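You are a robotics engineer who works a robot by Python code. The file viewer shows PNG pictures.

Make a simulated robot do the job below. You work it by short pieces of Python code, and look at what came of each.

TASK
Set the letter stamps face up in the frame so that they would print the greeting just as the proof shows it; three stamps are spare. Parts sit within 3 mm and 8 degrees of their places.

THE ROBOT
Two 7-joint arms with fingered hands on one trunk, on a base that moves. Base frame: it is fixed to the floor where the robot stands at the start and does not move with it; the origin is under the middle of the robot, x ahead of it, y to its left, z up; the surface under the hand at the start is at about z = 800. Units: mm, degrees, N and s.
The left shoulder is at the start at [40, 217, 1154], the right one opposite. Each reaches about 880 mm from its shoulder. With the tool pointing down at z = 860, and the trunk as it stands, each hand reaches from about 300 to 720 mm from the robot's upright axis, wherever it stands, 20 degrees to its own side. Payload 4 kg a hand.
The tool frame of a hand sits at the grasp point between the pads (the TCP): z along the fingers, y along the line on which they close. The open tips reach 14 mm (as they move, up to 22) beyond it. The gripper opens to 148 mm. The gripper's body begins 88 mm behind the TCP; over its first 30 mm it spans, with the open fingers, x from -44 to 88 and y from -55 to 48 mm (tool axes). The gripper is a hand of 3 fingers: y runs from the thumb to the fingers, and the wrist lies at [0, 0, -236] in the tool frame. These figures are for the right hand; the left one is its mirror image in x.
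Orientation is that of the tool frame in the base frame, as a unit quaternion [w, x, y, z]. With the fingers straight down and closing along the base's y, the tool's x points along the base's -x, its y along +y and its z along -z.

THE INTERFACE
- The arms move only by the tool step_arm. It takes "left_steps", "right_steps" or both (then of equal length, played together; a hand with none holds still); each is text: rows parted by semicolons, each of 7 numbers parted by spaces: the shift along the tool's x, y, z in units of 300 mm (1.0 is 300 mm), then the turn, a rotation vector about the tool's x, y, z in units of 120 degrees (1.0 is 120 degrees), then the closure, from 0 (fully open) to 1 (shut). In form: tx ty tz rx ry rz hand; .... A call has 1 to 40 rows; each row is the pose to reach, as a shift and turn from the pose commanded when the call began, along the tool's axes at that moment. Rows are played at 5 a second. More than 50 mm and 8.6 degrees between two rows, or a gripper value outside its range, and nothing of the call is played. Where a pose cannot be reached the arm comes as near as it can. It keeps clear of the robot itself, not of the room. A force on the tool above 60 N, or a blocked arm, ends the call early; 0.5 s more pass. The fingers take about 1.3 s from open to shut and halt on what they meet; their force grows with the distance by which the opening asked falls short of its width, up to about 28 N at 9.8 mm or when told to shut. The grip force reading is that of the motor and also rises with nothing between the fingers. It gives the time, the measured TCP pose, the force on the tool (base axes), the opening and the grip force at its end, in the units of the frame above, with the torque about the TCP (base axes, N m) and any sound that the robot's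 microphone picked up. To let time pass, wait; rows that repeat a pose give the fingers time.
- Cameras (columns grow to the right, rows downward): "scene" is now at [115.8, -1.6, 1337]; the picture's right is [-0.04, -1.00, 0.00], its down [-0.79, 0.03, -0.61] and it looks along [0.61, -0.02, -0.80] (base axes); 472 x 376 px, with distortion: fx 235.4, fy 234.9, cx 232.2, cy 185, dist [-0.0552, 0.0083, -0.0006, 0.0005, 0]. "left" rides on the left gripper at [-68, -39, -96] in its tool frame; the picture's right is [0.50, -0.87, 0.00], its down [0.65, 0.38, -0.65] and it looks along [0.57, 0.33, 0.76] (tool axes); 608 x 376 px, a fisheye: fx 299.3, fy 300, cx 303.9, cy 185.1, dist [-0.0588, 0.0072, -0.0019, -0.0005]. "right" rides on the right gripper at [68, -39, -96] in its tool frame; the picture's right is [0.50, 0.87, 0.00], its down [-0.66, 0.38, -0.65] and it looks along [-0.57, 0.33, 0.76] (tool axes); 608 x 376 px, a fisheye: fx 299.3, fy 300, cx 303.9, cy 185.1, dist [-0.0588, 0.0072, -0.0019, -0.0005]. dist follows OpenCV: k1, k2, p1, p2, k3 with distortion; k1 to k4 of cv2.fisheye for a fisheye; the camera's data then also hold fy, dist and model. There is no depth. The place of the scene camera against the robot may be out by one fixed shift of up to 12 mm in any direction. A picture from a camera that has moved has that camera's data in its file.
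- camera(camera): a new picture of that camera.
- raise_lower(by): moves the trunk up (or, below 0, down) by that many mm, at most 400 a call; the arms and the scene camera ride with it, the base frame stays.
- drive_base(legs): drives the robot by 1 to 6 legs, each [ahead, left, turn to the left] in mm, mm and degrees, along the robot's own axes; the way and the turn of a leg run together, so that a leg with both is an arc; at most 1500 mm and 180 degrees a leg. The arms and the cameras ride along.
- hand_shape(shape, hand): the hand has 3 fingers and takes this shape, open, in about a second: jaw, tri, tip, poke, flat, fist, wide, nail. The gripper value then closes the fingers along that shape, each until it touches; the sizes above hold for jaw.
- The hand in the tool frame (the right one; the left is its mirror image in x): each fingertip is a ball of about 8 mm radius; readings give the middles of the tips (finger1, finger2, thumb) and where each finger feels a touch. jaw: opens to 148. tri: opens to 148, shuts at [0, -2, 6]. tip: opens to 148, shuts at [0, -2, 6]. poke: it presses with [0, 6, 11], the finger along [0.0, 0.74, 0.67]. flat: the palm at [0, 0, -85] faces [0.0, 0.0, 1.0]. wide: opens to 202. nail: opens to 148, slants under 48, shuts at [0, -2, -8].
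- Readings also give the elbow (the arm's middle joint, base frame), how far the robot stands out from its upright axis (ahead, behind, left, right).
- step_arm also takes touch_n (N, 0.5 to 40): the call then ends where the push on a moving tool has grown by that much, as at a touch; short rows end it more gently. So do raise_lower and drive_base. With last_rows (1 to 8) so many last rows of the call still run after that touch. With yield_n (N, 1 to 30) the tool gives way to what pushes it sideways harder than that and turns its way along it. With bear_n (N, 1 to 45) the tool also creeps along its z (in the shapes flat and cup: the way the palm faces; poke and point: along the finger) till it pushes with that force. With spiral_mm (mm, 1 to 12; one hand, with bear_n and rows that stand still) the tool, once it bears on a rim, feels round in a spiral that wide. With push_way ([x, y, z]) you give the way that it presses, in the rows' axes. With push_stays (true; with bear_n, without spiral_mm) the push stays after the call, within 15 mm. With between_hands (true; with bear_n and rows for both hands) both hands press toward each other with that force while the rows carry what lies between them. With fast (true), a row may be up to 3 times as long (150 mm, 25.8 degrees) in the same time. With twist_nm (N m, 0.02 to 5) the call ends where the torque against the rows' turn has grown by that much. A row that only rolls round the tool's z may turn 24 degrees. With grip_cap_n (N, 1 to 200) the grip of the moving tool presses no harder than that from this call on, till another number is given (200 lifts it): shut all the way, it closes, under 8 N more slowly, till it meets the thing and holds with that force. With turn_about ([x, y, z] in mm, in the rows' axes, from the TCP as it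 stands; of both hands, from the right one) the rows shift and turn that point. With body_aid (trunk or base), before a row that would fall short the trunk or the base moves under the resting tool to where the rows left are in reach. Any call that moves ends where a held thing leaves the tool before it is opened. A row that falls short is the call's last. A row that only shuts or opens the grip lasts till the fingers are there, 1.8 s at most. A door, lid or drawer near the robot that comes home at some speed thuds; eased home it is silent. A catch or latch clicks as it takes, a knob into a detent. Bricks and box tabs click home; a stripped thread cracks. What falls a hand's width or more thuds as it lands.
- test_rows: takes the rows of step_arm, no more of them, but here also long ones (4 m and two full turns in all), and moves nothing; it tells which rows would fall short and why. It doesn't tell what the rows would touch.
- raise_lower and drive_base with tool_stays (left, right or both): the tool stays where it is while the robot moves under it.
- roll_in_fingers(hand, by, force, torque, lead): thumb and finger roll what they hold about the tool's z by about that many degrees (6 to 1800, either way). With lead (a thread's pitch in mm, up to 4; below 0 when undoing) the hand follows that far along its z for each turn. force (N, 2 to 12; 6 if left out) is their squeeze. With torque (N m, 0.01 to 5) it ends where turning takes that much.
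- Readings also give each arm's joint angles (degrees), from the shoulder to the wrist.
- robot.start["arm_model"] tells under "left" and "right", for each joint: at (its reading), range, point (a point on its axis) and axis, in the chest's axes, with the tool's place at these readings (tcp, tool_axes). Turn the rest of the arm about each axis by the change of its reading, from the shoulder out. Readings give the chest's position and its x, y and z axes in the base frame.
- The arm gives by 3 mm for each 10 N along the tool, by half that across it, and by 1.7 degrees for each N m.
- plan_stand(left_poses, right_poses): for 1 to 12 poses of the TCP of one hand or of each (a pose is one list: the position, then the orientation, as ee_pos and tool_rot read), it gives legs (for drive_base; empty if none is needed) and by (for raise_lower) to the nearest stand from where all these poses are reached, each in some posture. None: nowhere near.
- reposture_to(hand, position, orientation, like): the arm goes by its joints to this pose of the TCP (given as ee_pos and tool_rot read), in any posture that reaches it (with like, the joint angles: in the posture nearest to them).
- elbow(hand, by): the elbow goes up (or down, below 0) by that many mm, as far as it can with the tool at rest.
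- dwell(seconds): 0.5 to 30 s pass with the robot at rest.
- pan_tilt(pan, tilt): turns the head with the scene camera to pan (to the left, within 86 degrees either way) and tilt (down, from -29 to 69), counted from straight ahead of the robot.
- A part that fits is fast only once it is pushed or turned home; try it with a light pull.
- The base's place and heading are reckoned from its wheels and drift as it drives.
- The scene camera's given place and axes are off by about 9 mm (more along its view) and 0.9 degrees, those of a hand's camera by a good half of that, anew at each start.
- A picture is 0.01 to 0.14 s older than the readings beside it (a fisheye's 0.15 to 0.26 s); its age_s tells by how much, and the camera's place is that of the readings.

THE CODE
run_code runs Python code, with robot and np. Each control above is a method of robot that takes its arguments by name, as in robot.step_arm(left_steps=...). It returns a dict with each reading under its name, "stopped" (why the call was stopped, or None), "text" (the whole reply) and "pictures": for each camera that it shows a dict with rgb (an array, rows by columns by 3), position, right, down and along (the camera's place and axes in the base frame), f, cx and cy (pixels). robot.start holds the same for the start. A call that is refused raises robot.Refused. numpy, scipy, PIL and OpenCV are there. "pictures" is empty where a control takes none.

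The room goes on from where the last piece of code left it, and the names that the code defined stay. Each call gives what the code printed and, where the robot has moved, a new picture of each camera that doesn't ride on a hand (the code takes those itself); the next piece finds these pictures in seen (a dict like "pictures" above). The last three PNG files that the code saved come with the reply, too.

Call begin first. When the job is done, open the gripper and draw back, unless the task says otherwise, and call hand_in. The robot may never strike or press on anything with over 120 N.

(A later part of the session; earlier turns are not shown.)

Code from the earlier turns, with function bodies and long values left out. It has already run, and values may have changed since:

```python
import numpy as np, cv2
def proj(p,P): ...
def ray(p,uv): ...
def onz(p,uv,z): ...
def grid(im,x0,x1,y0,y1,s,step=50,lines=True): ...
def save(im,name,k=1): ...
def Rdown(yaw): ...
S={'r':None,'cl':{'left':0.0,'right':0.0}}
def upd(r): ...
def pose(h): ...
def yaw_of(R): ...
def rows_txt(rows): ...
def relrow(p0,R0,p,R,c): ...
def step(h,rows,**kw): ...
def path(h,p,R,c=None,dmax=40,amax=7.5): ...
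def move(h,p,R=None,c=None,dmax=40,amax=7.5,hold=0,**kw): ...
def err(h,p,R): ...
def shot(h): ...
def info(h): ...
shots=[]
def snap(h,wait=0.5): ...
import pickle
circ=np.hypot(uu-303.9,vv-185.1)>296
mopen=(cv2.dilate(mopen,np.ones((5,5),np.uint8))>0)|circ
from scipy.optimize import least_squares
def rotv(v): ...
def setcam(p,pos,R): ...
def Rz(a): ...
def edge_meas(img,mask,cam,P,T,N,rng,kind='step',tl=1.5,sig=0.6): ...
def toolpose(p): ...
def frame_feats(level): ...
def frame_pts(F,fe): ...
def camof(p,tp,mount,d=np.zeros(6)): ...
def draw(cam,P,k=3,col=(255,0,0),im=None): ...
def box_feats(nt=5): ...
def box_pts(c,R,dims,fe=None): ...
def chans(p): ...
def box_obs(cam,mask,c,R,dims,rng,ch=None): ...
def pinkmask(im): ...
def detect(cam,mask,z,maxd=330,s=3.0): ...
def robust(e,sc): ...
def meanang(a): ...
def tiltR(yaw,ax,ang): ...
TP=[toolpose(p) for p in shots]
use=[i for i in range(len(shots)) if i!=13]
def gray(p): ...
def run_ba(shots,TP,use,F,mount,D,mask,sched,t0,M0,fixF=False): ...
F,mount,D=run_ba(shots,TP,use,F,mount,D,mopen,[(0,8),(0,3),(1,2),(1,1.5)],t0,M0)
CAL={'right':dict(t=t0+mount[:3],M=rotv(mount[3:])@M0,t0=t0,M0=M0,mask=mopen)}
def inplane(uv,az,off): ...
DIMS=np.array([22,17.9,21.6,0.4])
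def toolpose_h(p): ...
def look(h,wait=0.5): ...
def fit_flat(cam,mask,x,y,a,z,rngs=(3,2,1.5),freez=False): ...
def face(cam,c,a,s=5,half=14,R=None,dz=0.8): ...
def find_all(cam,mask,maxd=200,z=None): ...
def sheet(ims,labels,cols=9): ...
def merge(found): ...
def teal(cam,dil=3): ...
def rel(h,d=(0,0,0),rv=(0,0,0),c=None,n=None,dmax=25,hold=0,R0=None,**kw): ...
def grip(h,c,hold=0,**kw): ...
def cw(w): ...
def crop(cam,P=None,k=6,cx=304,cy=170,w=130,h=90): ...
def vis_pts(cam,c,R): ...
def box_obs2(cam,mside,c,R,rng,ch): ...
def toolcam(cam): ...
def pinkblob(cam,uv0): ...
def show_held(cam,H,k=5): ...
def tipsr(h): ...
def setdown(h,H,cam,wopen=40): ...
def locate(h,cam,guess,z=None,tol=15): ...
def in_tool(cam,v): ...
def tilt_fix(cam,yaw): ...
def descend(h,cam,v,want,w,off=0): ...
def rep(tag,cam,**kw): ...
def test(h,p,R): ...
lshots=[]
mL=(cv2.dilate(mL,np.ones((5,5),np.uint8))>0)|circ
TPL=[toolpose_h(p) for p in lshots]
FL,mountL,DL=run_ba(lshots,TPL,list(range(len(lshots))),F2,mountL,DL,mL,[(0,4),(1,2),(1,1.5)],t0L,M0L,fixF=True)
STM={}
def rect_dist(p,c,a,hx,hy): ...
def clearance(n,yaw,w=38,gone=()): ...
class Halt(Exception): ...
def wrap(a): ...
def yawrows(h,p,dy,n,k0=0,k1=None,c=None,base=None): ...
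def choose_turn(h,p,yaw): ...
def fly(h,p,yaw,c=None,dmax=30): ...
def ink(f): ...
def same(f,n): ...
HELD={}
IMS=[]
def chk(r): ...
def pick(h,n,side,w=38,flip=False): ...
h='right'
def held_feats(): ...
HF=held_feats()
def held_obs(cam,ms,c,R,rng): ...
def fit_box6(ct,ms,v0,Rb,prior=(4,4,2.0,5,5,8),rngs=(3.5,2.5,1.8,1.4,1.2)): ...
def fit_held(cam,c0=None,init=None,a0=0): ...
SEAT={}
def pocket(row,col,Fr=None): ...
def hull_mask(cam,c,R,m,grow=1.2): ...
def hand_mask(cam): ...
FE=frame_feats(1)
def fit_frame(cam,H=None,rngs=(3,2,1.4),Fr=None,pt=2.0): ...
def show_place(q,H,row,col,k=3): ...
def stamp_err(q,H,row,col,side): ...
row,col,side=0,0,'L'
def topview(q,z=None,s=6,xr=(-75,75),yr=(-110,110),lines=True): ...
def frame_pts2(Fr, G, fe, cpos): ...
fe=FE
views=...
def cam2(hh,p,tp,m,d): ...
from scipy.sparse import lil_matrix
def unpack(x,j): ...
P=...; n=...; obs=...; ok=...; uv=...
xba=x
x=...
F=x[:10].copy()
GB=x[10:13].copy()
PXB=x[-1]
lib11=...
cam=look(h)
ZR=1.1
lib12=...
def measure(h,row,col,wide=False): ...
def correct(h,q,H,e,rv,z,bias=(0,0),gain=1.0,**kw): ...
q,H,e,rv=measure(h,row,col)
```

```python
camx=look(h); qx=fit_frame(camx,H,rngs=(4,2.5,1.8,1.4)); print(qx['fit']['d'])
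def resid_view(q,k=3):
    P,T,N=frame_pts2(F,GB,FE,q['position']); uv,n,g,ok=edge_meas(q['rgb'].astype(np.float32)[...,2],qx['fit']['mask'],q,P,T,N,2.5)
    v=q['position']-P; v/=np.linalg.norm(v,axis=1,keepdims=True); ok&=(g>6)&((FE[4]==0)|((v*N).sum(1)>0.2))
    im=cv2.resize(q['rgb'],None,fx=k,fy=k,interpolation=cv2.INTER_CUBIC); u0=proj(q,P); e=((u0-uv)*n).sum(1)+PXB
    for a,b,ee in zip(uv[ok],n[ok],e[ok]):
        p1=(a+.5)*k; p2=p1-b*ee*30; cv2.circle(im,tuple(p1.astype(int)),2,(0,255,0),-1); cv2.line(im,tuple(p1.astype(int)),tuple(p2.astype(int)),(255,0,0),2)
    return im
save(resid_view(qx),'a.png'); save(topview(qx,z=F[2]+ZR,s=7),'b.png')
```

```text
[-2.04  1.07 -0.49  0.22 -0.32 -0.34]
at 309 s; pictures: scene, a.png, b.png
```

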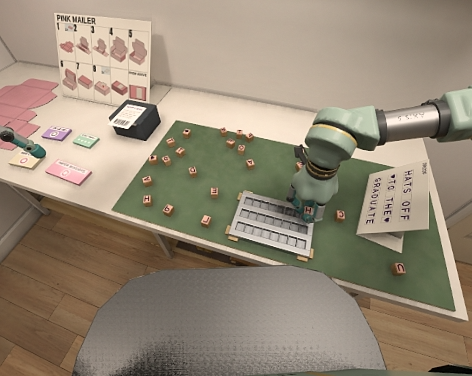

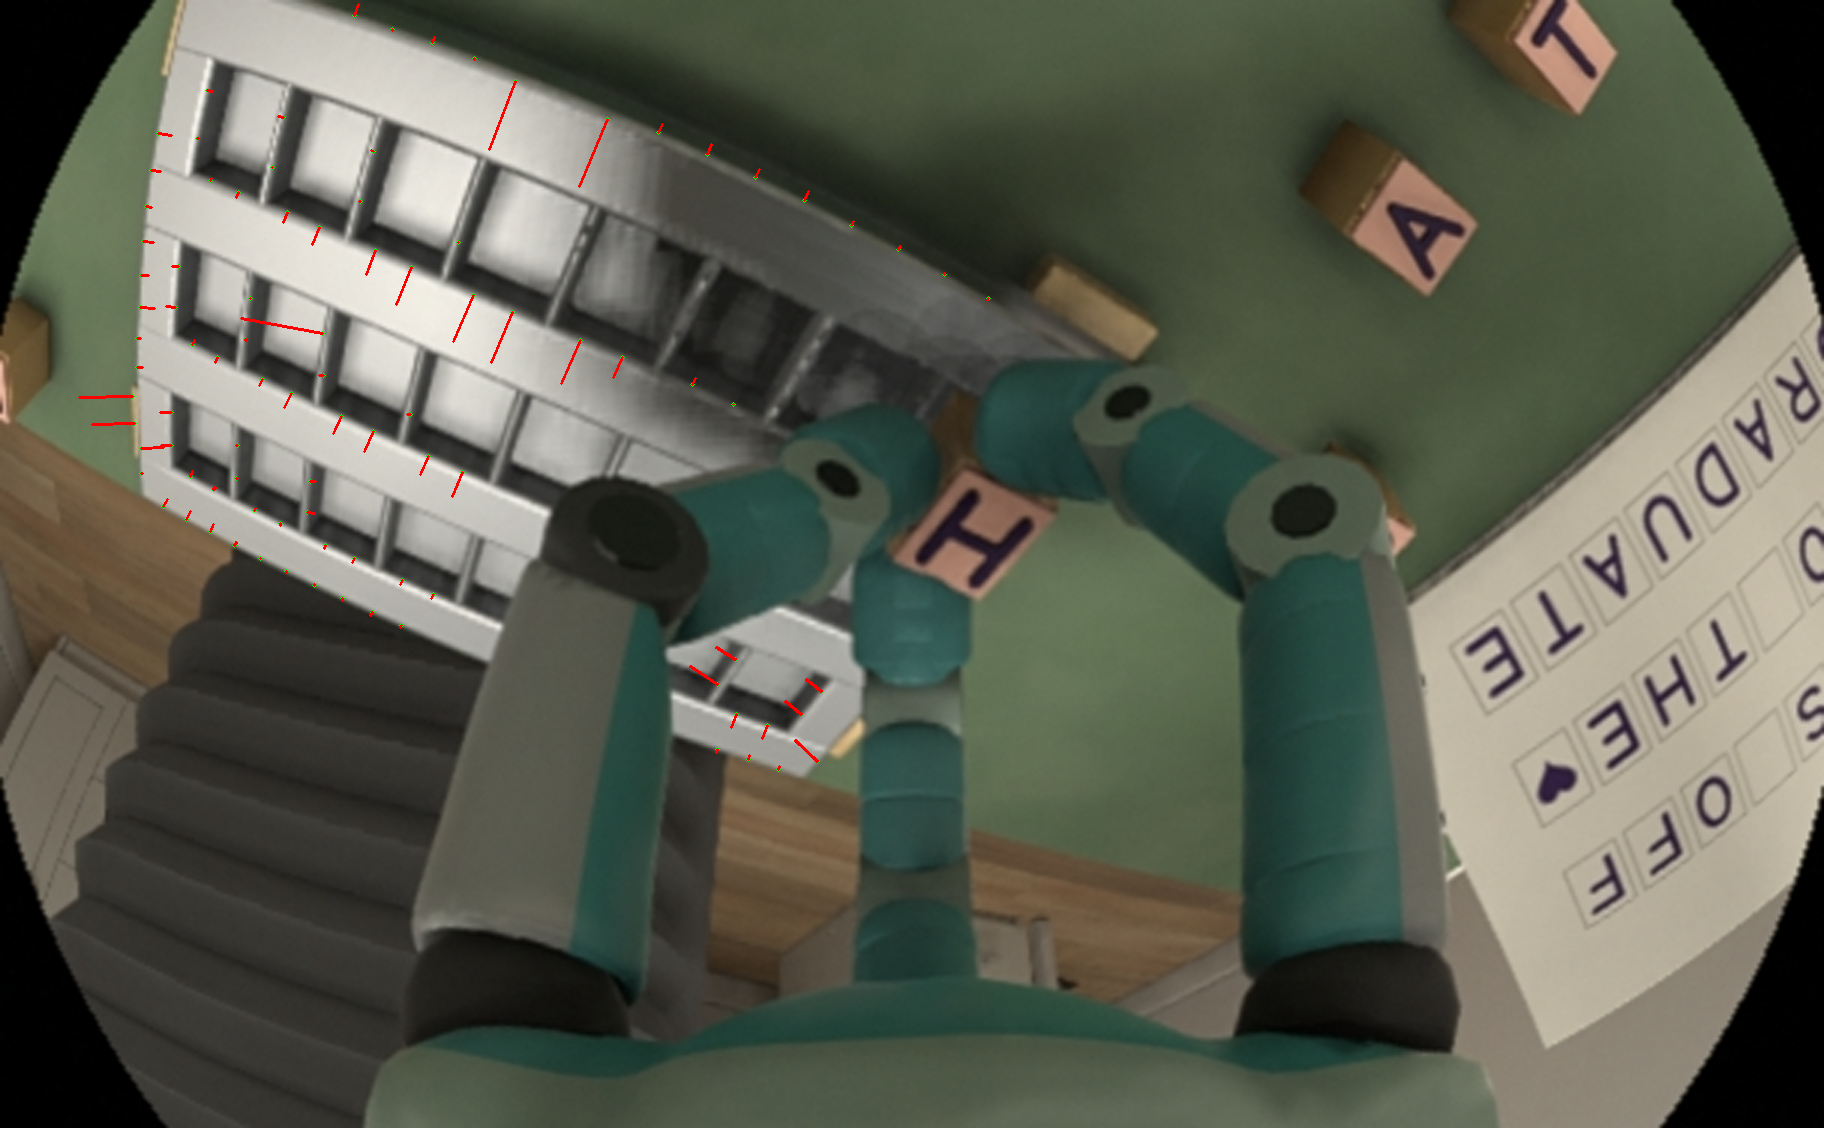

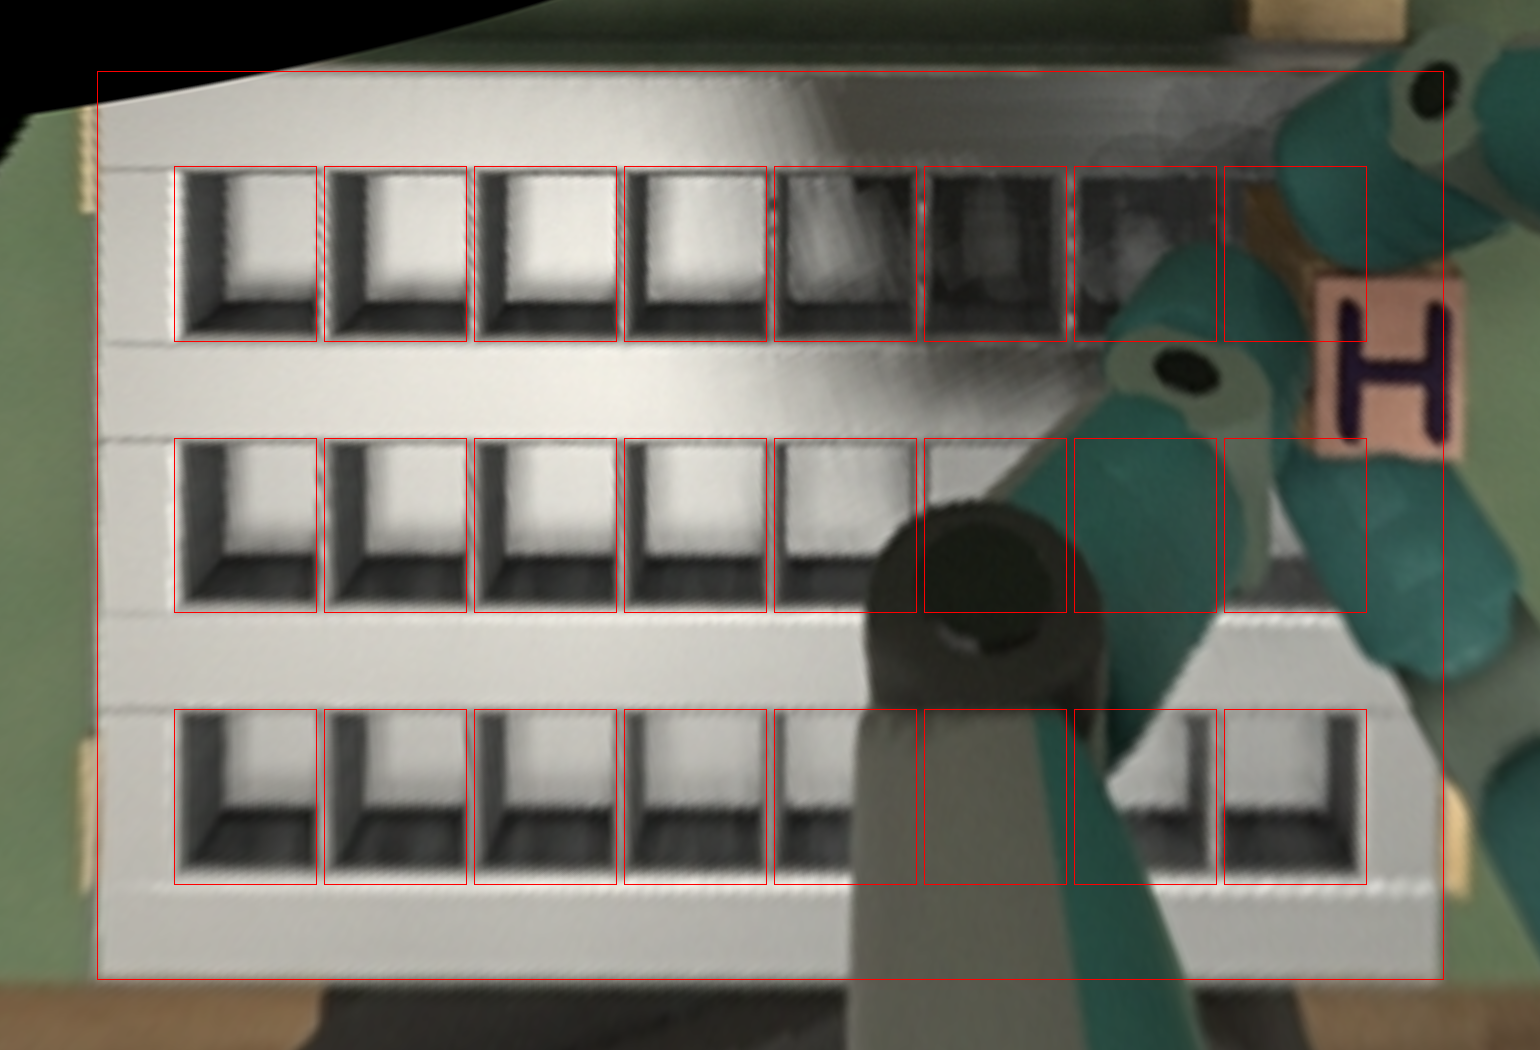

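```python
lib13=r'''
def feats3():
    fe=[]
    for s in (-1,1):
        for a in np.linspace(-.47,.47,28): fe.append(([s*.5,0,0,0,0,0],[0,a,0,0,0,0],(0,1,0),(s,0,0),0))
        for a in np.linspace(-.45,.45,20): fe.append(([a,0,0,0,0,0],[0,s*.5,0,0,0,0],(1,0,0),(0,s,0),0))
    for r in (-1,0,1):
        for c in np.arange(8)-3.5:
            for s in (-1,1):
                for a in (-.27,0,.27):
                    fe.append(([0,0,r,0,s*.5,0],[0,0,0,c,0,a],(0,1,0),(-s,0,0),1))
                    if abs(c+s*.5)>3.9: fe.append(([0,0,r,0,a,0],[0,0,0,c,0,s*.5],(1,0,0),(0,-s,0),1))
            if c<3:
                for a in (-.3,-.1,.1,.3): fe.append(([0,0,r,0,a,0],[0,0,0,c+.5,0,0],(1,0,0),(0,1,0),3))
    return [np.array(x,float) for x in zip(*fe)]
FE3=feats3()
def pts3(Fr,G,cpos):
    # types: 0 far outline, 1 far wall top, 2 near rim, 3 divider ridge, 4 near outline (unused)
    P,T,N=frame_pts(Fr,FE3); P=P.copy(); v=cpos-P; v/=np.linalg.norm(v,axis=1,keepdims=True); fn=(v*N).sum(1); k=FE3[4]
    ty=np.where(k==0,np.where(fn<-0.1,0,4),np.where(k==1,np.where(fn>0.2,1,np.where(fn<-0.05,2,4)),3))
    P[ty==1,2]-=G[0]; P[ty==2]-=N[ty==2]*G[1]; P[ty==2,2]-=G[2]; P[ty==3,2]-=G[3]
    return P,T,N,ty,v
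def obs3(img,mask,q,Fr,G,rng,vmin=0.4):
    P,T,N,ty,v=pts3(Fr,G,q['position'])
    uv,n,g,ok=edge_meas(img,mask,q,P,T,N,rng,tl=2.0); ok&=g>5
    k=ty==3; u2,n2,g2,ok2=edge_meas(img,mask,q,P[k],T[k],N[k],rng,kind='ridge',tl=2.0)
    uv[k],n[k],ok[k]=u2,n2,ok2&(g2>4)
    ok&=(ty<4)&(v[:,2]>vmin)
    return ok,uv[ok],n[ok],ty[ok],P[ok],T[ok]
'''
open('lib13.py','w').write(lib13); exec(lib13)
camx['tips']=np.array(S['r']['right_fingertips'])
def add_view(cam,mask): views.append((cam['hand'],cam['raw'],toolpose_h(cam['raw']),np.zeros(6),mask))
# gauge: F[2] is now the top surface
x0=x.copy(); Fg=F.copy(); Fg[2]+=ZR; Fg[4:6]=[131.2,193.7]
x=np.r_[Fg,1.2,0.,0.,0.3,x0[13:29],0.2,x0[29:-1]]
NG=31
def unpack(x,j):
    hh=views[j][0]; Fr=x[:10].copy()
    if hh=='left': Fr[:4]+=x[26:30]
    return Fr,x[10:14],cam2(hh,views[j][1],views[j][2],x[14:20] if hh=='right' else x[20:26],x[NG+6*j:NG+6+6*j])
for rng in (2.2,1.5,1.3):
    obs=[]
    for j,vw in enumerate(views):
        Fr,G,c=unpack(x,j); obs.append(obs3(gray(vw[1]),vw[4],c,Fr,G,rng))
    def errs(x,j):
        Fr,G,c=unpack(x,j); ok,uv,n,ty=obs[j][:4]; P=pts3(Fr,G,cp0[j])[0]
        return ((proj(c,P[ok])-uv)*n).sum(1)+x[30]*(ty<3)
    cp0=[unpack(x,j)[2]['position'] for j in range(len(views))]
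    def res(x):
        out=[]
        for j in range(len(views)):
            out.append(robust(errs(x,j),0.3)*0.4); out.append(x[NG+6*j:NG+6+6*j]/[.55,.55,.55,.05,.05,.06])
        out.append(x[26:30]/[1,1,.5,.2]); return np.concatenate(out)
    r0=res(x); Sp=lil_matrix((len(r0),len(x))); k=0
    for j in range(len(views)):
        m=obs[j][0].sum()+6; Sp[k:k+m,:NG]=1; Sp[k:k+m,NG+6*j:NG+6+6*j]=1; k+=m
    Sp[k:,26:30]=1
    s=least_squares(res,x,jac_sparsity=Sp,max_nfev=40,x_scale='jac'); x=s.x
    print('cost %.1f -> %.1f'%(0.5*r0@r0,s.cost),'F',x[:10],'G',x[10:14],'px %.2f'%x[30],'\n mR',x[14:20],'mL',x[20:26],'dL',x[26:30])
E=np.concatenate([errs(x,j) for j in range(len(views))]); TY=np.concatenate([o[3] for o in obs])
for t in range(4): print(t,(TY==t).sum(),np.percentile(E[TY==t],[5,25,50,75,95]))
print(x[NG:].reshape(-1,6).std(0))
```

```text
cost 1489.3 -> 608.2 F [411.38 -39.47 824.4   -9.06 130.05 192.63  38.73  21.38  24.67  20.55] G [1.44 0.29 0.89 0.51] px -0.01 
 mR [  3.46  -4.49 -11.31   0.21   0.07  -0.58] mL [-1.12  0.38 -5.3  -0.24  0.35 -0.39] dL [ 0.67 -0.35  0.03  0.01]
cost 563.7 -> 563.1 F [411.38 -39.46 824.39  -9.07 130.05 192.64  38.73  21.38  24.67  20.57] G [1.43 0.3  0.87 0.5 ] px -0.01 
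 mR [  3.46  -4.49 -11.3    0.21   0.07  -0.58] mL [-1.1   0.36 -5.31 -0.24  0.34 -0.37] dL [ 0.67 -0.34  0.03 -0.  ]
cost 552.7 -> 552.6 F [411.38 -39.47 824.36  -9.06 130.05 192.64  38.74  21.38  24.68  20.58] G [1.41 0.3  0.87 0.49] px -0.00 
 mR [  3.46  -4.49 -11.29   0.21   0.07  -0.58] mL [-1.09  0.36 -5.31 -0.23  0.34 -0.37] dL [ 0.67 -0.34  0.04 -0.01]
0 1988 [-0.45 -0.12 -0.    0.12  0.63]
1 2040 [-0.37 -0.12 -0.    0.11  0.3 ]
2 1827 [-0.78 -0.21  0.01  0.14  0.31]
3 2122 [-0.39 -0.13  0.    0.12  0.34]
[0.41 0.41 0.5  0.01 0.01 0.03]
at 309 s; pictures: none, as the robot has not moved
```

```python
F=x[:10].copy(); GB=x[10:14].copy(); ZR=0.0; ZSEAT=F[2]+11.6
for hh,m in (('right',x[14:20]),('left',x[20:26])): CAL[hh].update(t=CAL[hh]['t0']+m[:3],M=rotv(m[3:])@CAL[hh]['M0'])
pickle.dump((CAL,F,GB),open('cal.pkl','wb'))
lib14=r'''
def fit_frame(cam,H=None,rngs=(3,2,1.4),Fr=None,pt=1.5,pyaw=0.12,mask=None):
    Fr=F if Fr is None else Fr
    img=cam['rgb'].astype(np.float32)[...,2]; hm=hand_mask(cam) if mask is None else mask; d=np.zeros(6); C=CAL[cam['hand']]
    def mk(d):
        R=rotv(d[3:])@cam['tR']; q=setcam(cam,cam['tp']+d[:3]+R@C['t'],R@C['M']); q['tp']=cam['tp']+d[:3]; q['tR']=R; return q
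    for rng in rngs:
        q=mk(d); m=np.zeros((376,608),np.uint8)
        for (r_,c_) in SEAT: hull_mask(q,pocket(r_,c_,Fr)+[0,0,11.6],Rz(Fr[3]),m)
        if H is not None:
            u=proj(toolcam(cam),box_pts(H['c'],H['R'],DIMS+[3,3,1,0],HF)); cv2.fillConvexPoly(m,cv2.convexHull(np.round(u).astype(np.int32)),1)
        ok,uv,n,ty,P,T=obs3(img,hm|(m>0),q,Fr,GB,rng)
        def e(d): return ((proj(mk(d),P)-uv)*n).sum(1)
        s=least_squares(lambda d:np.r_[0.5*robust(e(d),0.2*max(rng,1.5)),d/[pt,pt,0.7,.06,.06,pyaw]],d); d=s.x
    q=mk(d); ee=e(d); along=np.abs(T@Rz(Fr[3])[:,1])>0.5; good=np.abs(ee)<0.5
    q['fit']=dict(d=d,n=(int((good&along).sum()),int((good&~along).sum())),tot=int(ok.sum()),rms=float(np.median(np.abs(ee))),uv=uv,mask=hm|(m>0))
    return q
'''
open('lib14.py','w').write(lib14); exec(lib14)
q,H,e,rv=measure(h,row,col)
save(topview(q,s=7),'b.png')
for dd in ([0,0,1.5],[0.5,0,0],[0,0.5,0],[-1,0,0],[0,-1,0],[0,0,0]):
    print('move',dd); rel(h,Rz(F[3])@dd); e0=e; q,H,e,rv=measure(h,row,col); print('      got',e-e0)
```

```text
err [ 1.49 -0.5   3.14] turn [ 1.03  0.58 -0.32] | held [-0.78  9.61  0.77  1.45  0.49  0.87] 12 | frame [-0.2   1.33 -0.02  0.01  0.02  0.05] (86, 81) 190 0.13
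move [0, 0, 1.5]
   err [ 0.92 -0.01  4.84] turn [0.58 0.14 1.83] | held [-0.92 10.02  0.94  1.79 -0.02  3.02] 13 | frame [ 1.29  0.63  0.63  0.01 -0.02  0.05] (89, 79) 191 0.15
      got [-0.56  0.5   1.7 ]
move [0.5, 0, 0]
   err [0.5  0.27 4.44] turn [-0.43 -0.99  1.23] | held [-0.89 10.02  1.3   2.63 -1.27  2.38] 13 | frame [ 1.32  0.7   0.63  0.01 -0.01  0.04] (87, 80) 191 0.16
      got [-0.42  0.28 -0.4 ]
move [0, 0.5, 0]
   err [2.54 0.27 4.96] turn [ 0.14 -0.61 -2.  ] | held [-0.21 10.03  0.8   2.19 -0.74 -0.79] 11 | frame [ 1.    0.39  0.18  0.02 -0.01 -0.01] (89, 82) 195 0.15
      got [ 2.04 -0.    0.52]
move [-1, 0, 0]
   err [1.04 0.96 4.7 ] turn [-0.16  0.91  0.31] | held [-0.88  9.9   0.92  2.65  0.64  1.51] 10 | frame [ 0.38  0.29 -0.19 -0.   -0.   -0.01] (86, 77) 189 0.16
      got [-1.51  0.7  -0.26]
move [0, -1, 0]
   err [ 0.55 -0.66  4.47] turn [ 0.09  0.98 -0.04] | held [-0.93  9.97  1.03  2.45  0.78  1.18] 11 | frame [ 0.88  0.52  0.71  0.01 -0.    0.04] (87, 79) 189 0.15
      got [-0.49 -1.62 -0.24]
move [0, 0, 0]
   err [ 0.24 -0.78  4.25] turn [0.18 0.67 0.17] | held [-1.1  10.07  1.25  2.31  0.48  1.39] 12 | frame [ 0.85  0.52  0.71  0.01 -0.01  0.04] (88, 82) 191 0.14
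      got [-0.3  -0.12 -0.22]
at 315 s; pictures: scene, b.png
```

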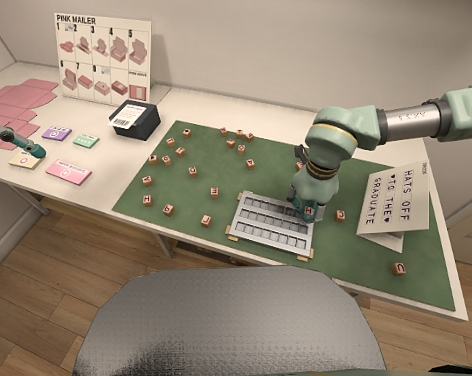

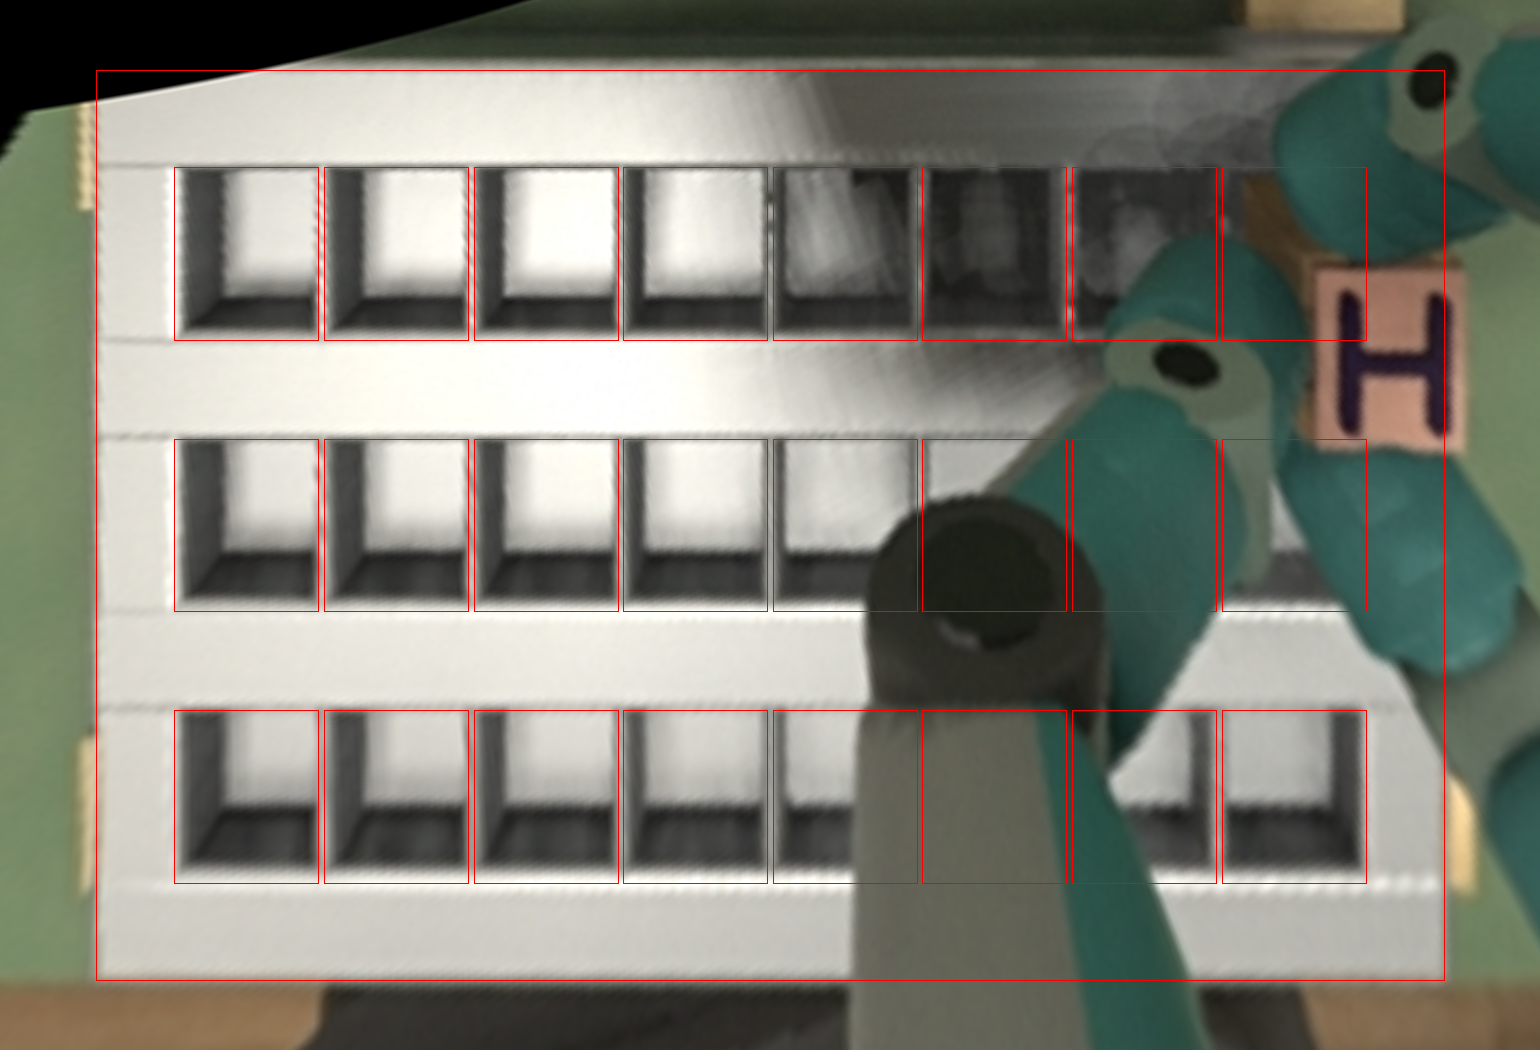

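```python
rel(h,[0,0,3]); IMS.clear()
for cap in (3,7):
    grip(h,1.0,hold=2,grip_cap_n=cap); V=[]
    for k in range(6):
        cam=look(h); H=fit_held(cam,init=H['v']); V.append(np.r_[H['v'],H['bot']]); print(cap,S['r']['t'],H['v'],H['bot'],H['nb'],'%.2f'%H['rms'],tipsr(h),S['r'][h+'_grip_force'],S['r'][h+'_gripper_width'])
        IMS.append(cv2.resize(cam['rgb'][115:215,275:365],None,fx=3.3,fy=3.3,interpolation=cv2.INTER_CUBIC))
    print('sd',np.std(V,0))
save(np.vstack([np.hstack(IMS[:6]),np.hstack(IMS[6:])]),'a.png')
```

```text
3 316.8 [-0.85  9.9   0.9   2.59  0.8   1.48] [-0.54  8.92 22.48] 11 0.10 [18.79 16.95  5.7 ] 3.1 9.9
3 317.3 [-0.77  9.84  0.79  2.6   1.05  1.31] [-0.36  8.87 22.36] 11 0.09 [18.79 16.95  5.7 ] 2.8 9.9
3 317.8 [-0.53 10.21  1.26  2.95 -0.33  0.8 ] [-0.65  9.1  22.83] 10 0.09 [18.79 18.12  5.7 ] 3.3 10.0
3 318.4 [-0.49 10.    1.02  2.61  0.19 -0.31] [-0.42  9.01 22.6 ] 10 0.11 [18.79 18.12  5.7 ] 2.5 10.0
3 318.9 [-0.5   9.98  1.02  2.48 -0.07 -0.26] [-0.53  9.04 22.6 ] 10 0.09 [18.79 18.12  5.7 ] 3.4 10.0
3 319.4 [-0.42  9.94  0.91  2.29  0.53 -0.27] [-0.22  9.08 22.49] 11 0.14 [18.79 17.39  5.7 ] 3.4 10.5
sd [0.16 0.12 0.15 0.2  0.48 0.77 0.14 0.08 0.14]
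7 320.6 [-0.56 10.16  0.41  3.59 -0.57  1.4 ] [-0.75  8.8  21.97] 10 0.08 [18.07 16.37  5.31] 7.0 10.7
7 321.1 [-0.55 10.15  0.41  3.69 -0.7   1.36] [-0.79  8.75 21.96] 9 0.09 [18.07 16.37  5.31] 6.4 10.7
7 321.6 [-0.56 10.14  0.39  3.78 -0.93  1.56] [-0.89  8.71 21.94] 9 0.09 [18.07 16.37  5.31] 7.2 10.7
7 322.2 [-0.88 10.25  0.64  3.33 -0.45  1.25] [-1.04  9.   22.2 ] 9 0.16 [18.27 16.37  5.31] 6.9 10.8
7 322.7 [-0.57 10.06  0.21  3.19  0.23  1.18] [-0.47  8.86 21.78] 9 0.11 [18.27 16.37  5.31] 7.0 10.8
7 323.2 [-0.75 10.12  0.38  3.14 -0.25  1.51] [-0.83  8.94 21.95] 10 0.12 [18.27 16.37  5.31] 6.8 10.8
sd [0.13 0.06 0.12 0.25 0.37 0.14 0.17 0.1  0.12]
at 323 s; pictures: scene, a.png
```

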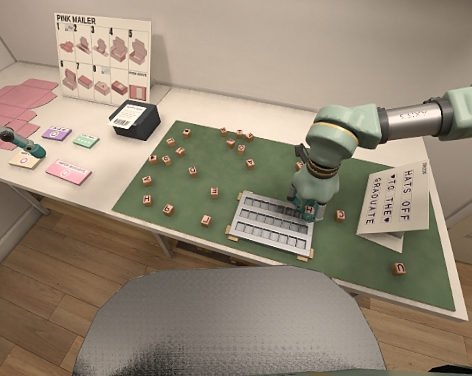

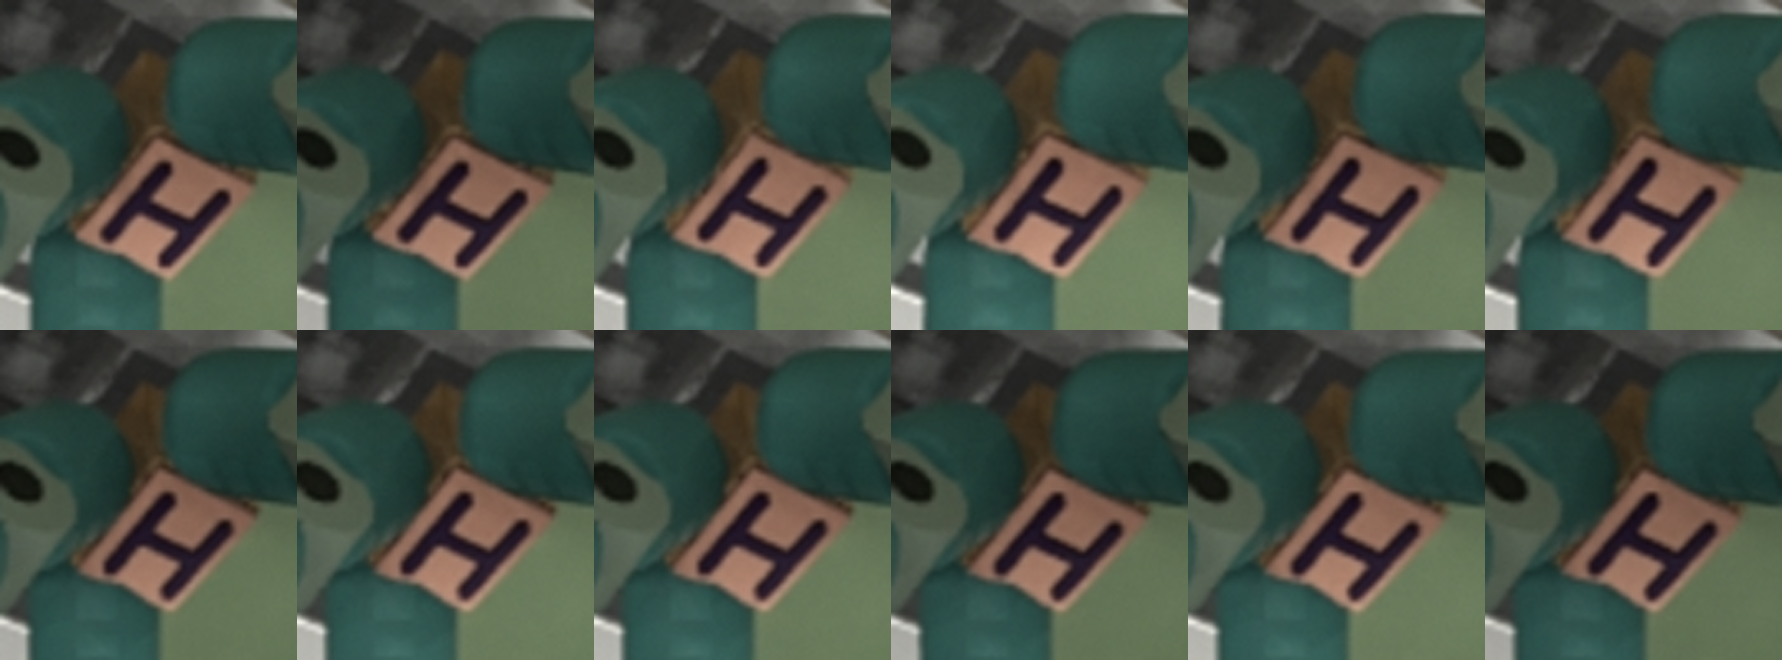

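```python
lib15=r'''
def servo(h,row,col,z=2.0,tol=0.45,maxit=7,bias=(0,0),first=None):
    q,H,e,rv=first or measure(h,row,col)
    for it in range(maxit):
        big=np.abs(rv[:2]).max()>1.6 or abs(rv[2])>1.6
        if np.abs(e[:2]-bias).max()<tol and abs(e[2]-z)<1.1 and not big: break
        chk(correct(h,q,H,e,rv*(0.8 if big else 0.0),z,bias,gain=1.0 if it==0 else 0.8,dmax=4))
        q,H,e,rv=measure(h,row,col)
    return q,H,e,rv
def insert(h,row,col,m,depth=3.5,bias=(0,0)):
    q,H,e,rv=m; v0=H['v'].copy()
    d=Rz(F[3])@np.r_[(np.array(bias)-e[:2])*0.4,-depth-e[2]]
    r=rel(h,d,R0=q['tR'],dmax=0.8,touch_n=1.8); f=r[h+'_contact_force']
    q,H,e,rv=measure(h,row,col); print('   force',f,'moved in hand',H['v']-v0)
    return (q,H,e,rv),bool(r['stopped'])
'''
open('lib15.py','w').write(lib15); exec(lib15)
grip(h,1.0,hold=1,grip_cap_n=4)
m=servo(h,row,col)
m,st=insert(h,row,col,m,depth=4)
q,H,e,rv=m
save(show_place(q,H,row,col,k=8)[60*8:230*8,220*8:420*8],'a.png')
```

```text
err [ 0.89 -0.77  7.8 ] turn [-0.95  0.92 -1.85] | held [-0.44 10.28  0.66  3.45  0.56 -0.66] 10 | frame [ 0.48  1.43 -0.17  0.   -0.01  0.05] (90, 79) 192 0.15
   err [ 0.42 -0.93  2.09] turn [ 0.25 -0.2   0.99] | held [-0.86 10.7   0.93  3.07  0.5   1.02] 12 | frame [ 0.68 -0.23 -0.21 -0.02 -0.02 -0.01] (87, 77) 188 0.14
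   err [-0.63 -0.27  0.95] turn [0.39 0.13 0.75] | held [-0.89 10.69  0.94  2.97  0.83  0.8 ] 12 | frame [ 1.2   0.74 -0.55 -0.   -0.02  0.04] (87, 75) 189 0.14
   err [-0.    0.75  1.89] turn [0.41 0.2  0.74] | held [-0.81 10.65  0.87  2.93  0.91  0.77] 11 | frame [ 0.59  0.32  0.33 -0.04 -0.   -0.02] (85, 76) 182 0.13
   err [0.12 0.69 2.77] turn [-0.01 -0.15  0.83] | held [-0.82 10.64  0.83  3.32  0.46  0.86] 10 | frame [-0.08  0.67 -0.19  0.   -0.02  0.04] (90, 76) 189 0.15
   err [0.38 0.46 2.72] turn [0.17 0.18 0.77] | held [-0.68 10.57  0.68  3.21  0.82  0.79] 11 | frame [-0.17  0.67 -0.29 -0.01 -0.02  0.03] (88, 79) 188 0.14
   err [-0.16 -0.39  1.56] turn [0.48 0.61 0.37] | held [-0.7  10.59  0.7   2.94  1.29  0.4 ] 10 | frame [ 0.85  0.26 -0.48 -0.02 -0.02  0.04] (89, 74) 186 0.14
STOPPED: stopped in row 7 (right hand): the force on the tool changed by as much as was asked; the commanded pose now lies on the row's line, as far along as the tool got
   err [-0.12 -1.16 -1.73] turn [1.59 0.52 1.02] | held [-1.21 10.54  0.94  1.86  1.32  1.1 ] 2 | frame [ 0.5   0.92 -0.38  0.01  0.02  0.07] (86, 75) 188 0.15
   force [0.2, -0.5, 0.6] moved in hand [-0.51 -0.04  0.23 -1.08  0.03  0.7 ]
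at 333 s; pictures: scene, a.png
```

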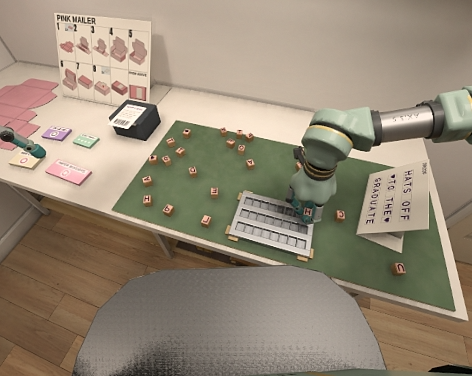

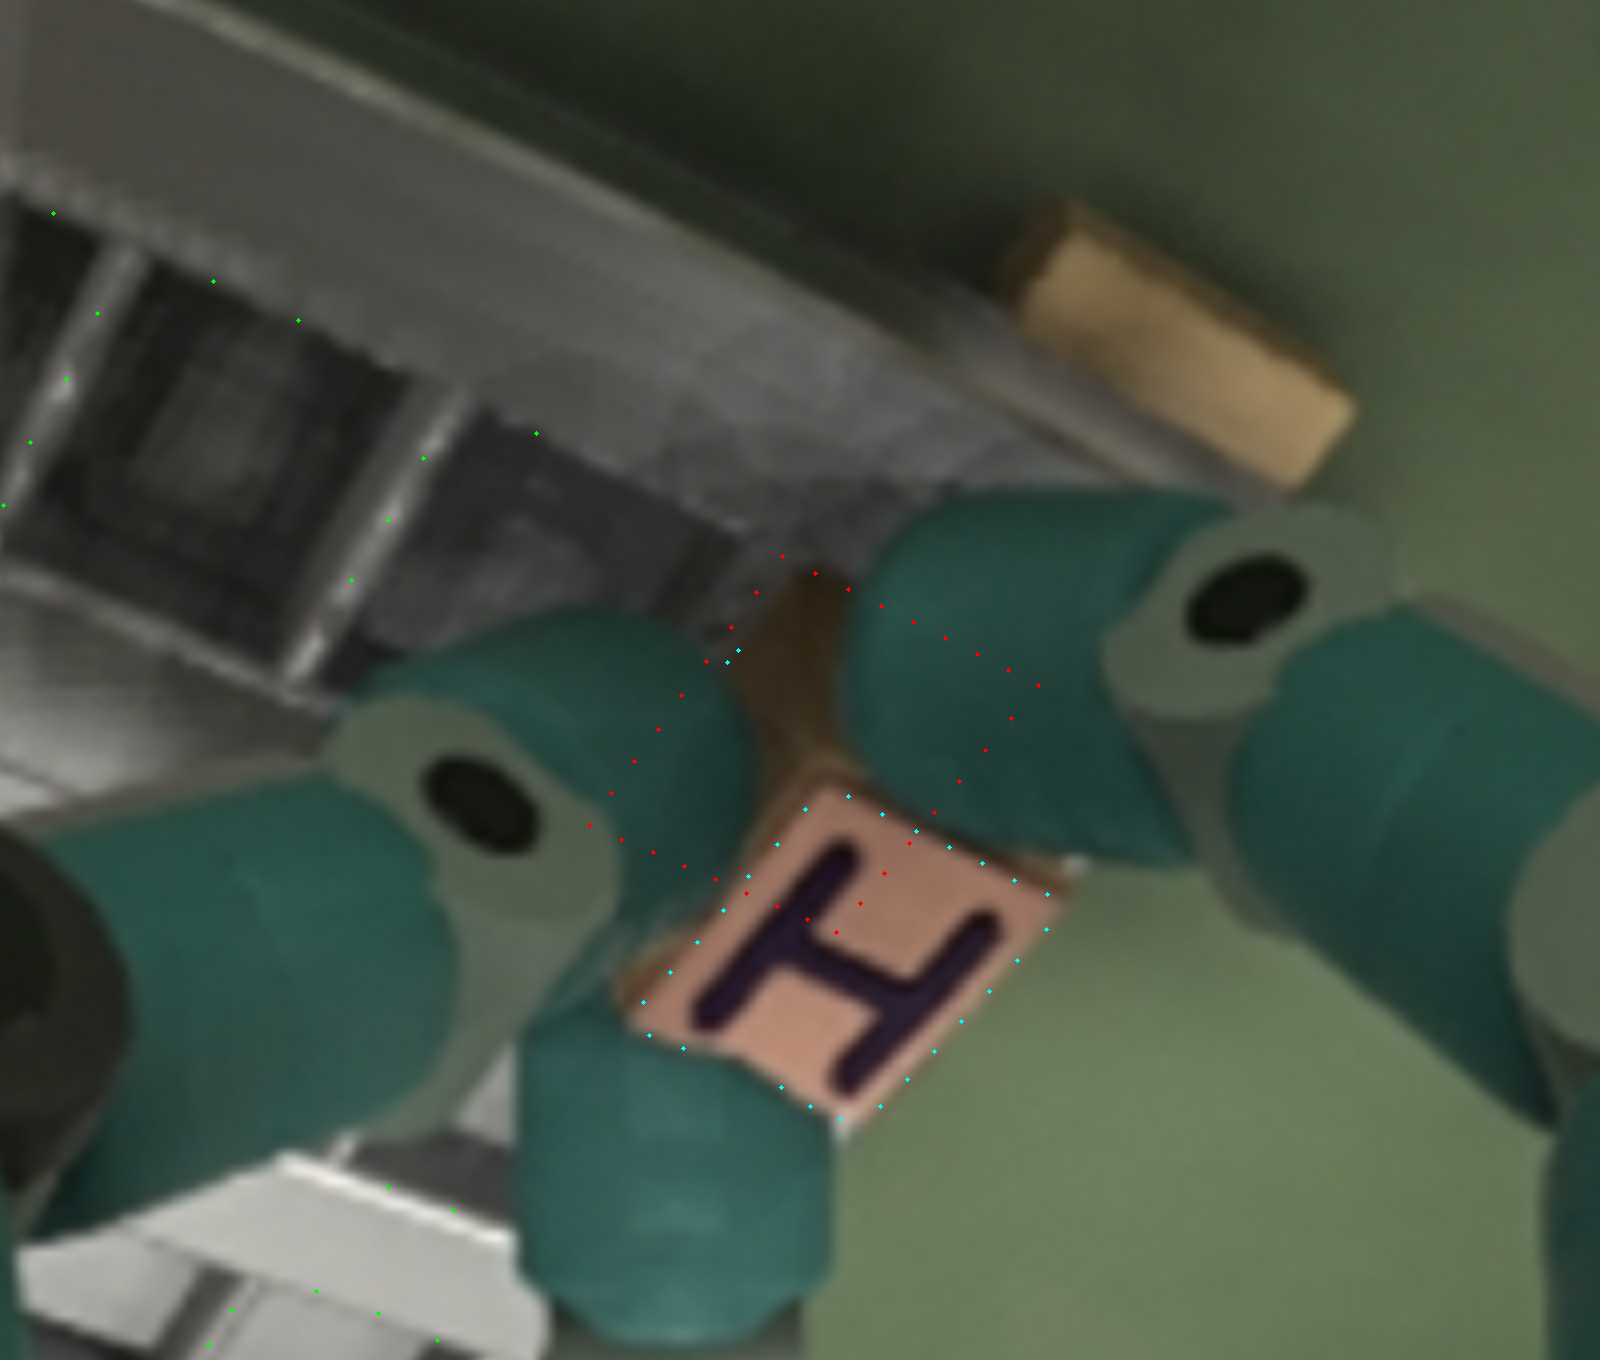

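```python
rel(h,Rz(F[3])@[0,1.0,0.3],R0=q['tR']); m=measure(h,row,col); print(S['r']['right_contact_force'],S['r'].get('right_mean force'))
m,st=insert(h,row,col,m,depth=5); print(S['r']['right_contact_force'],S['r'].get('right_mean force'))
q,H,e,rv=m
save(show_place(q,H,row,col,k=8)[60*8:230*8,220*8:420*8],'a.png')
```

```text
err [ 0.39  0.03 -1.36] turn [ 2.95 -0.47 -0.43] | held [-0.11 10.3   0.15  0.34  0.66 -0.37] 7 | frame [ 1.29  0.75  0.22 -0.01  0.01  0.03] (87, 73) 185 0.15
[0.6, -0.8, -0.4] [0.37, -0.69, -0.35]
STOPPED: stopped in row 5 (right hand): the force on the tool changed by as much as was asked; the commanded pose now lies on the row's line, as far along as the tool got
   err [-0.75 -0.79 -4.25] turn [ 4.95  0.34 -0.15] | held [-1.28 10.87  1.58 -1.51  1.72 -0.01] 4 | frame [ 1.01  0.36 -0.39 -0.02  0.01  0.03] (84, 73) 185 0.17
   force [0.9, -1.2, -0.3] moved in hand [-1.17  0.57  1.43 -1.85  1.06  0.36]
[0.1, -0.2, -0.6] [1.02, -0.69, -0.63]
at 337 s; pictures: scene, a.png
```

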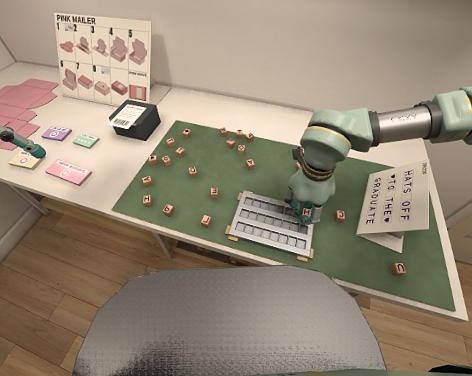

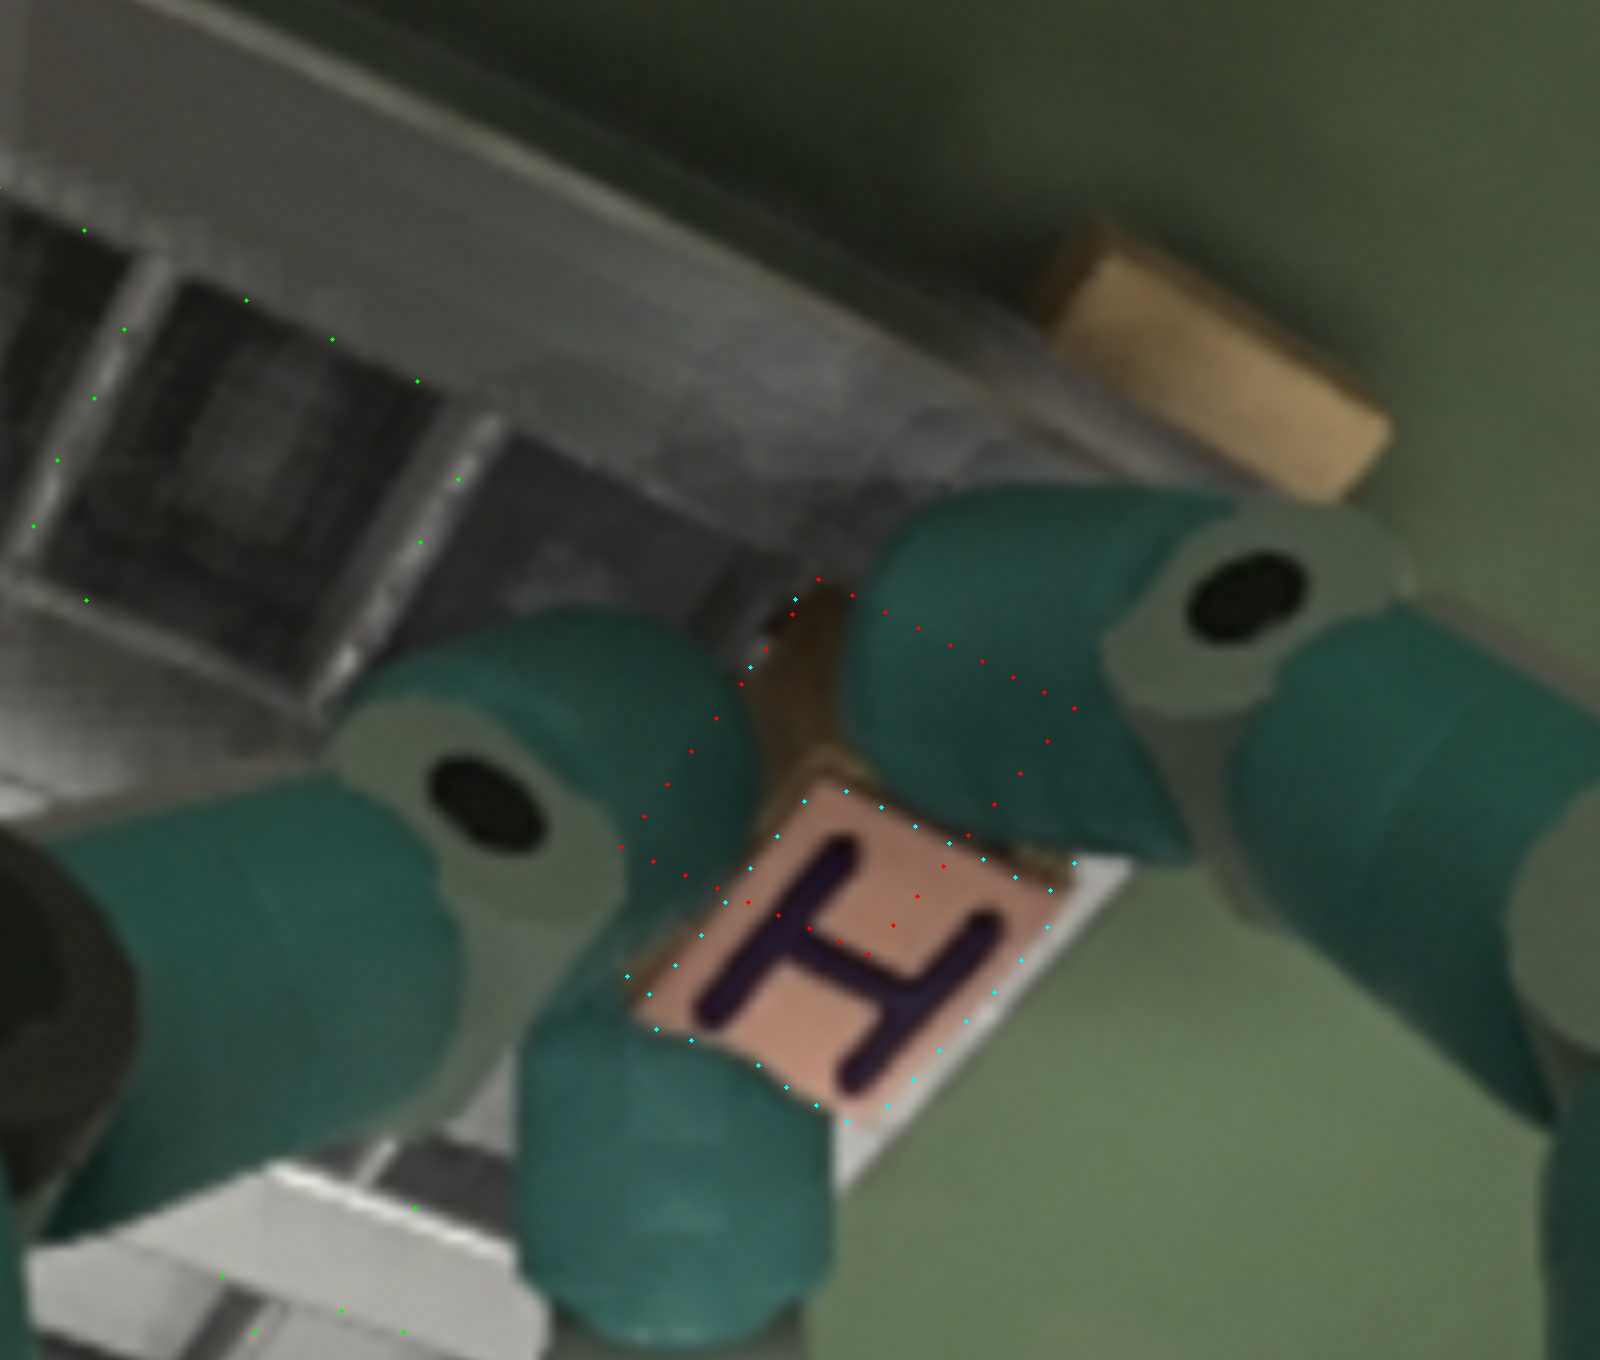

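```python
lib16=r'''
TF=[a[HF[4]==0] for a in HF]
def fit_seated(q,row,col,ms=None):
    """pose of a stamp in a pocket from its top edges; frame axes"""
    Rf=Rz(F[3]); c0=pocket(row,col)+[0,0,11.6]; f=q['rgb'].astype(np.float32); B=f[...,2]; X=f[...,0]-f[...,1]; v=np.zeros(4); ms=circ if ms is None else ms
    def pts(w): return box_pts(c0+Rf@w[:3],Rz(F[3]+w[3]),DIMS,TF)
    for rng in (3.5,2.2,1.4):
        P=pts(v); R=Rz(F[3]+v[3]); T=TF[1]@R.T; N=TF[2]@R.T; near=((q['position']-P)*N).sum(1)>0
        uB,nB,gB,oB=edge_meas(B,ms,q,P,T,N,rng,tl=1.2); uX,nX,gX,oX=edge_meas(X,ms,q,P,T,N,rng,tl=1.2,sig=0.7)
        oB&=near&(gB>5); oX&=~near&(gX>4); ok=oB|oX; uv=np.where(oB[:,None],uB,uX)[ok]; n=np.where(oB[:,None],nB,nX)[ok]
        if ok.sum()<8: return None
        e=lambda w:((proj(q,pts(w)[ok])-uv)*n).sum(1)
        v=least_squares(lambda w:np.r_[robust(e(w),0.2*max(rng,1.75)),w/[2,2,1.5,5]],v).x
    return v,int((np.abs(e(v))<0.5).sum())
def release(h,row,col,w=29):
    G=HELD.pop(h); r=grip(h,cw(w)); t=tipsr(h); f=r[h+'_contact_force']; touch=r.get(h+'_touch')
    r=rel(h,[0,0,14],dmax=3.5); SEAT[(row,col)]=G['n']; STM[G['n']]['placed']=(row,col)
    rel(h,[0,0,10],c=cw(56),dmax=10)
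    cam=look(h); q=fit_frame(cam,None,rngs=(4,2.5,1.8,1.4)); s=fit_seated(q,row,col)
    print('  released',t,f,touch,'seated',s)
    return q,s
'''
open('lib16.py','w').write(lib16); exec(lib16)
q,s=release(h,row,col)
save(show_place(q,None,row,col,k=3),'a.png')
```

```text
released [23.49 22.99 22.8 ] [0.2, 0.5, 0.1] None seated (array([-0.48, -0.66,  1.43,  0.45]), 28)
at 341 s; pictures: scene, a.png
```

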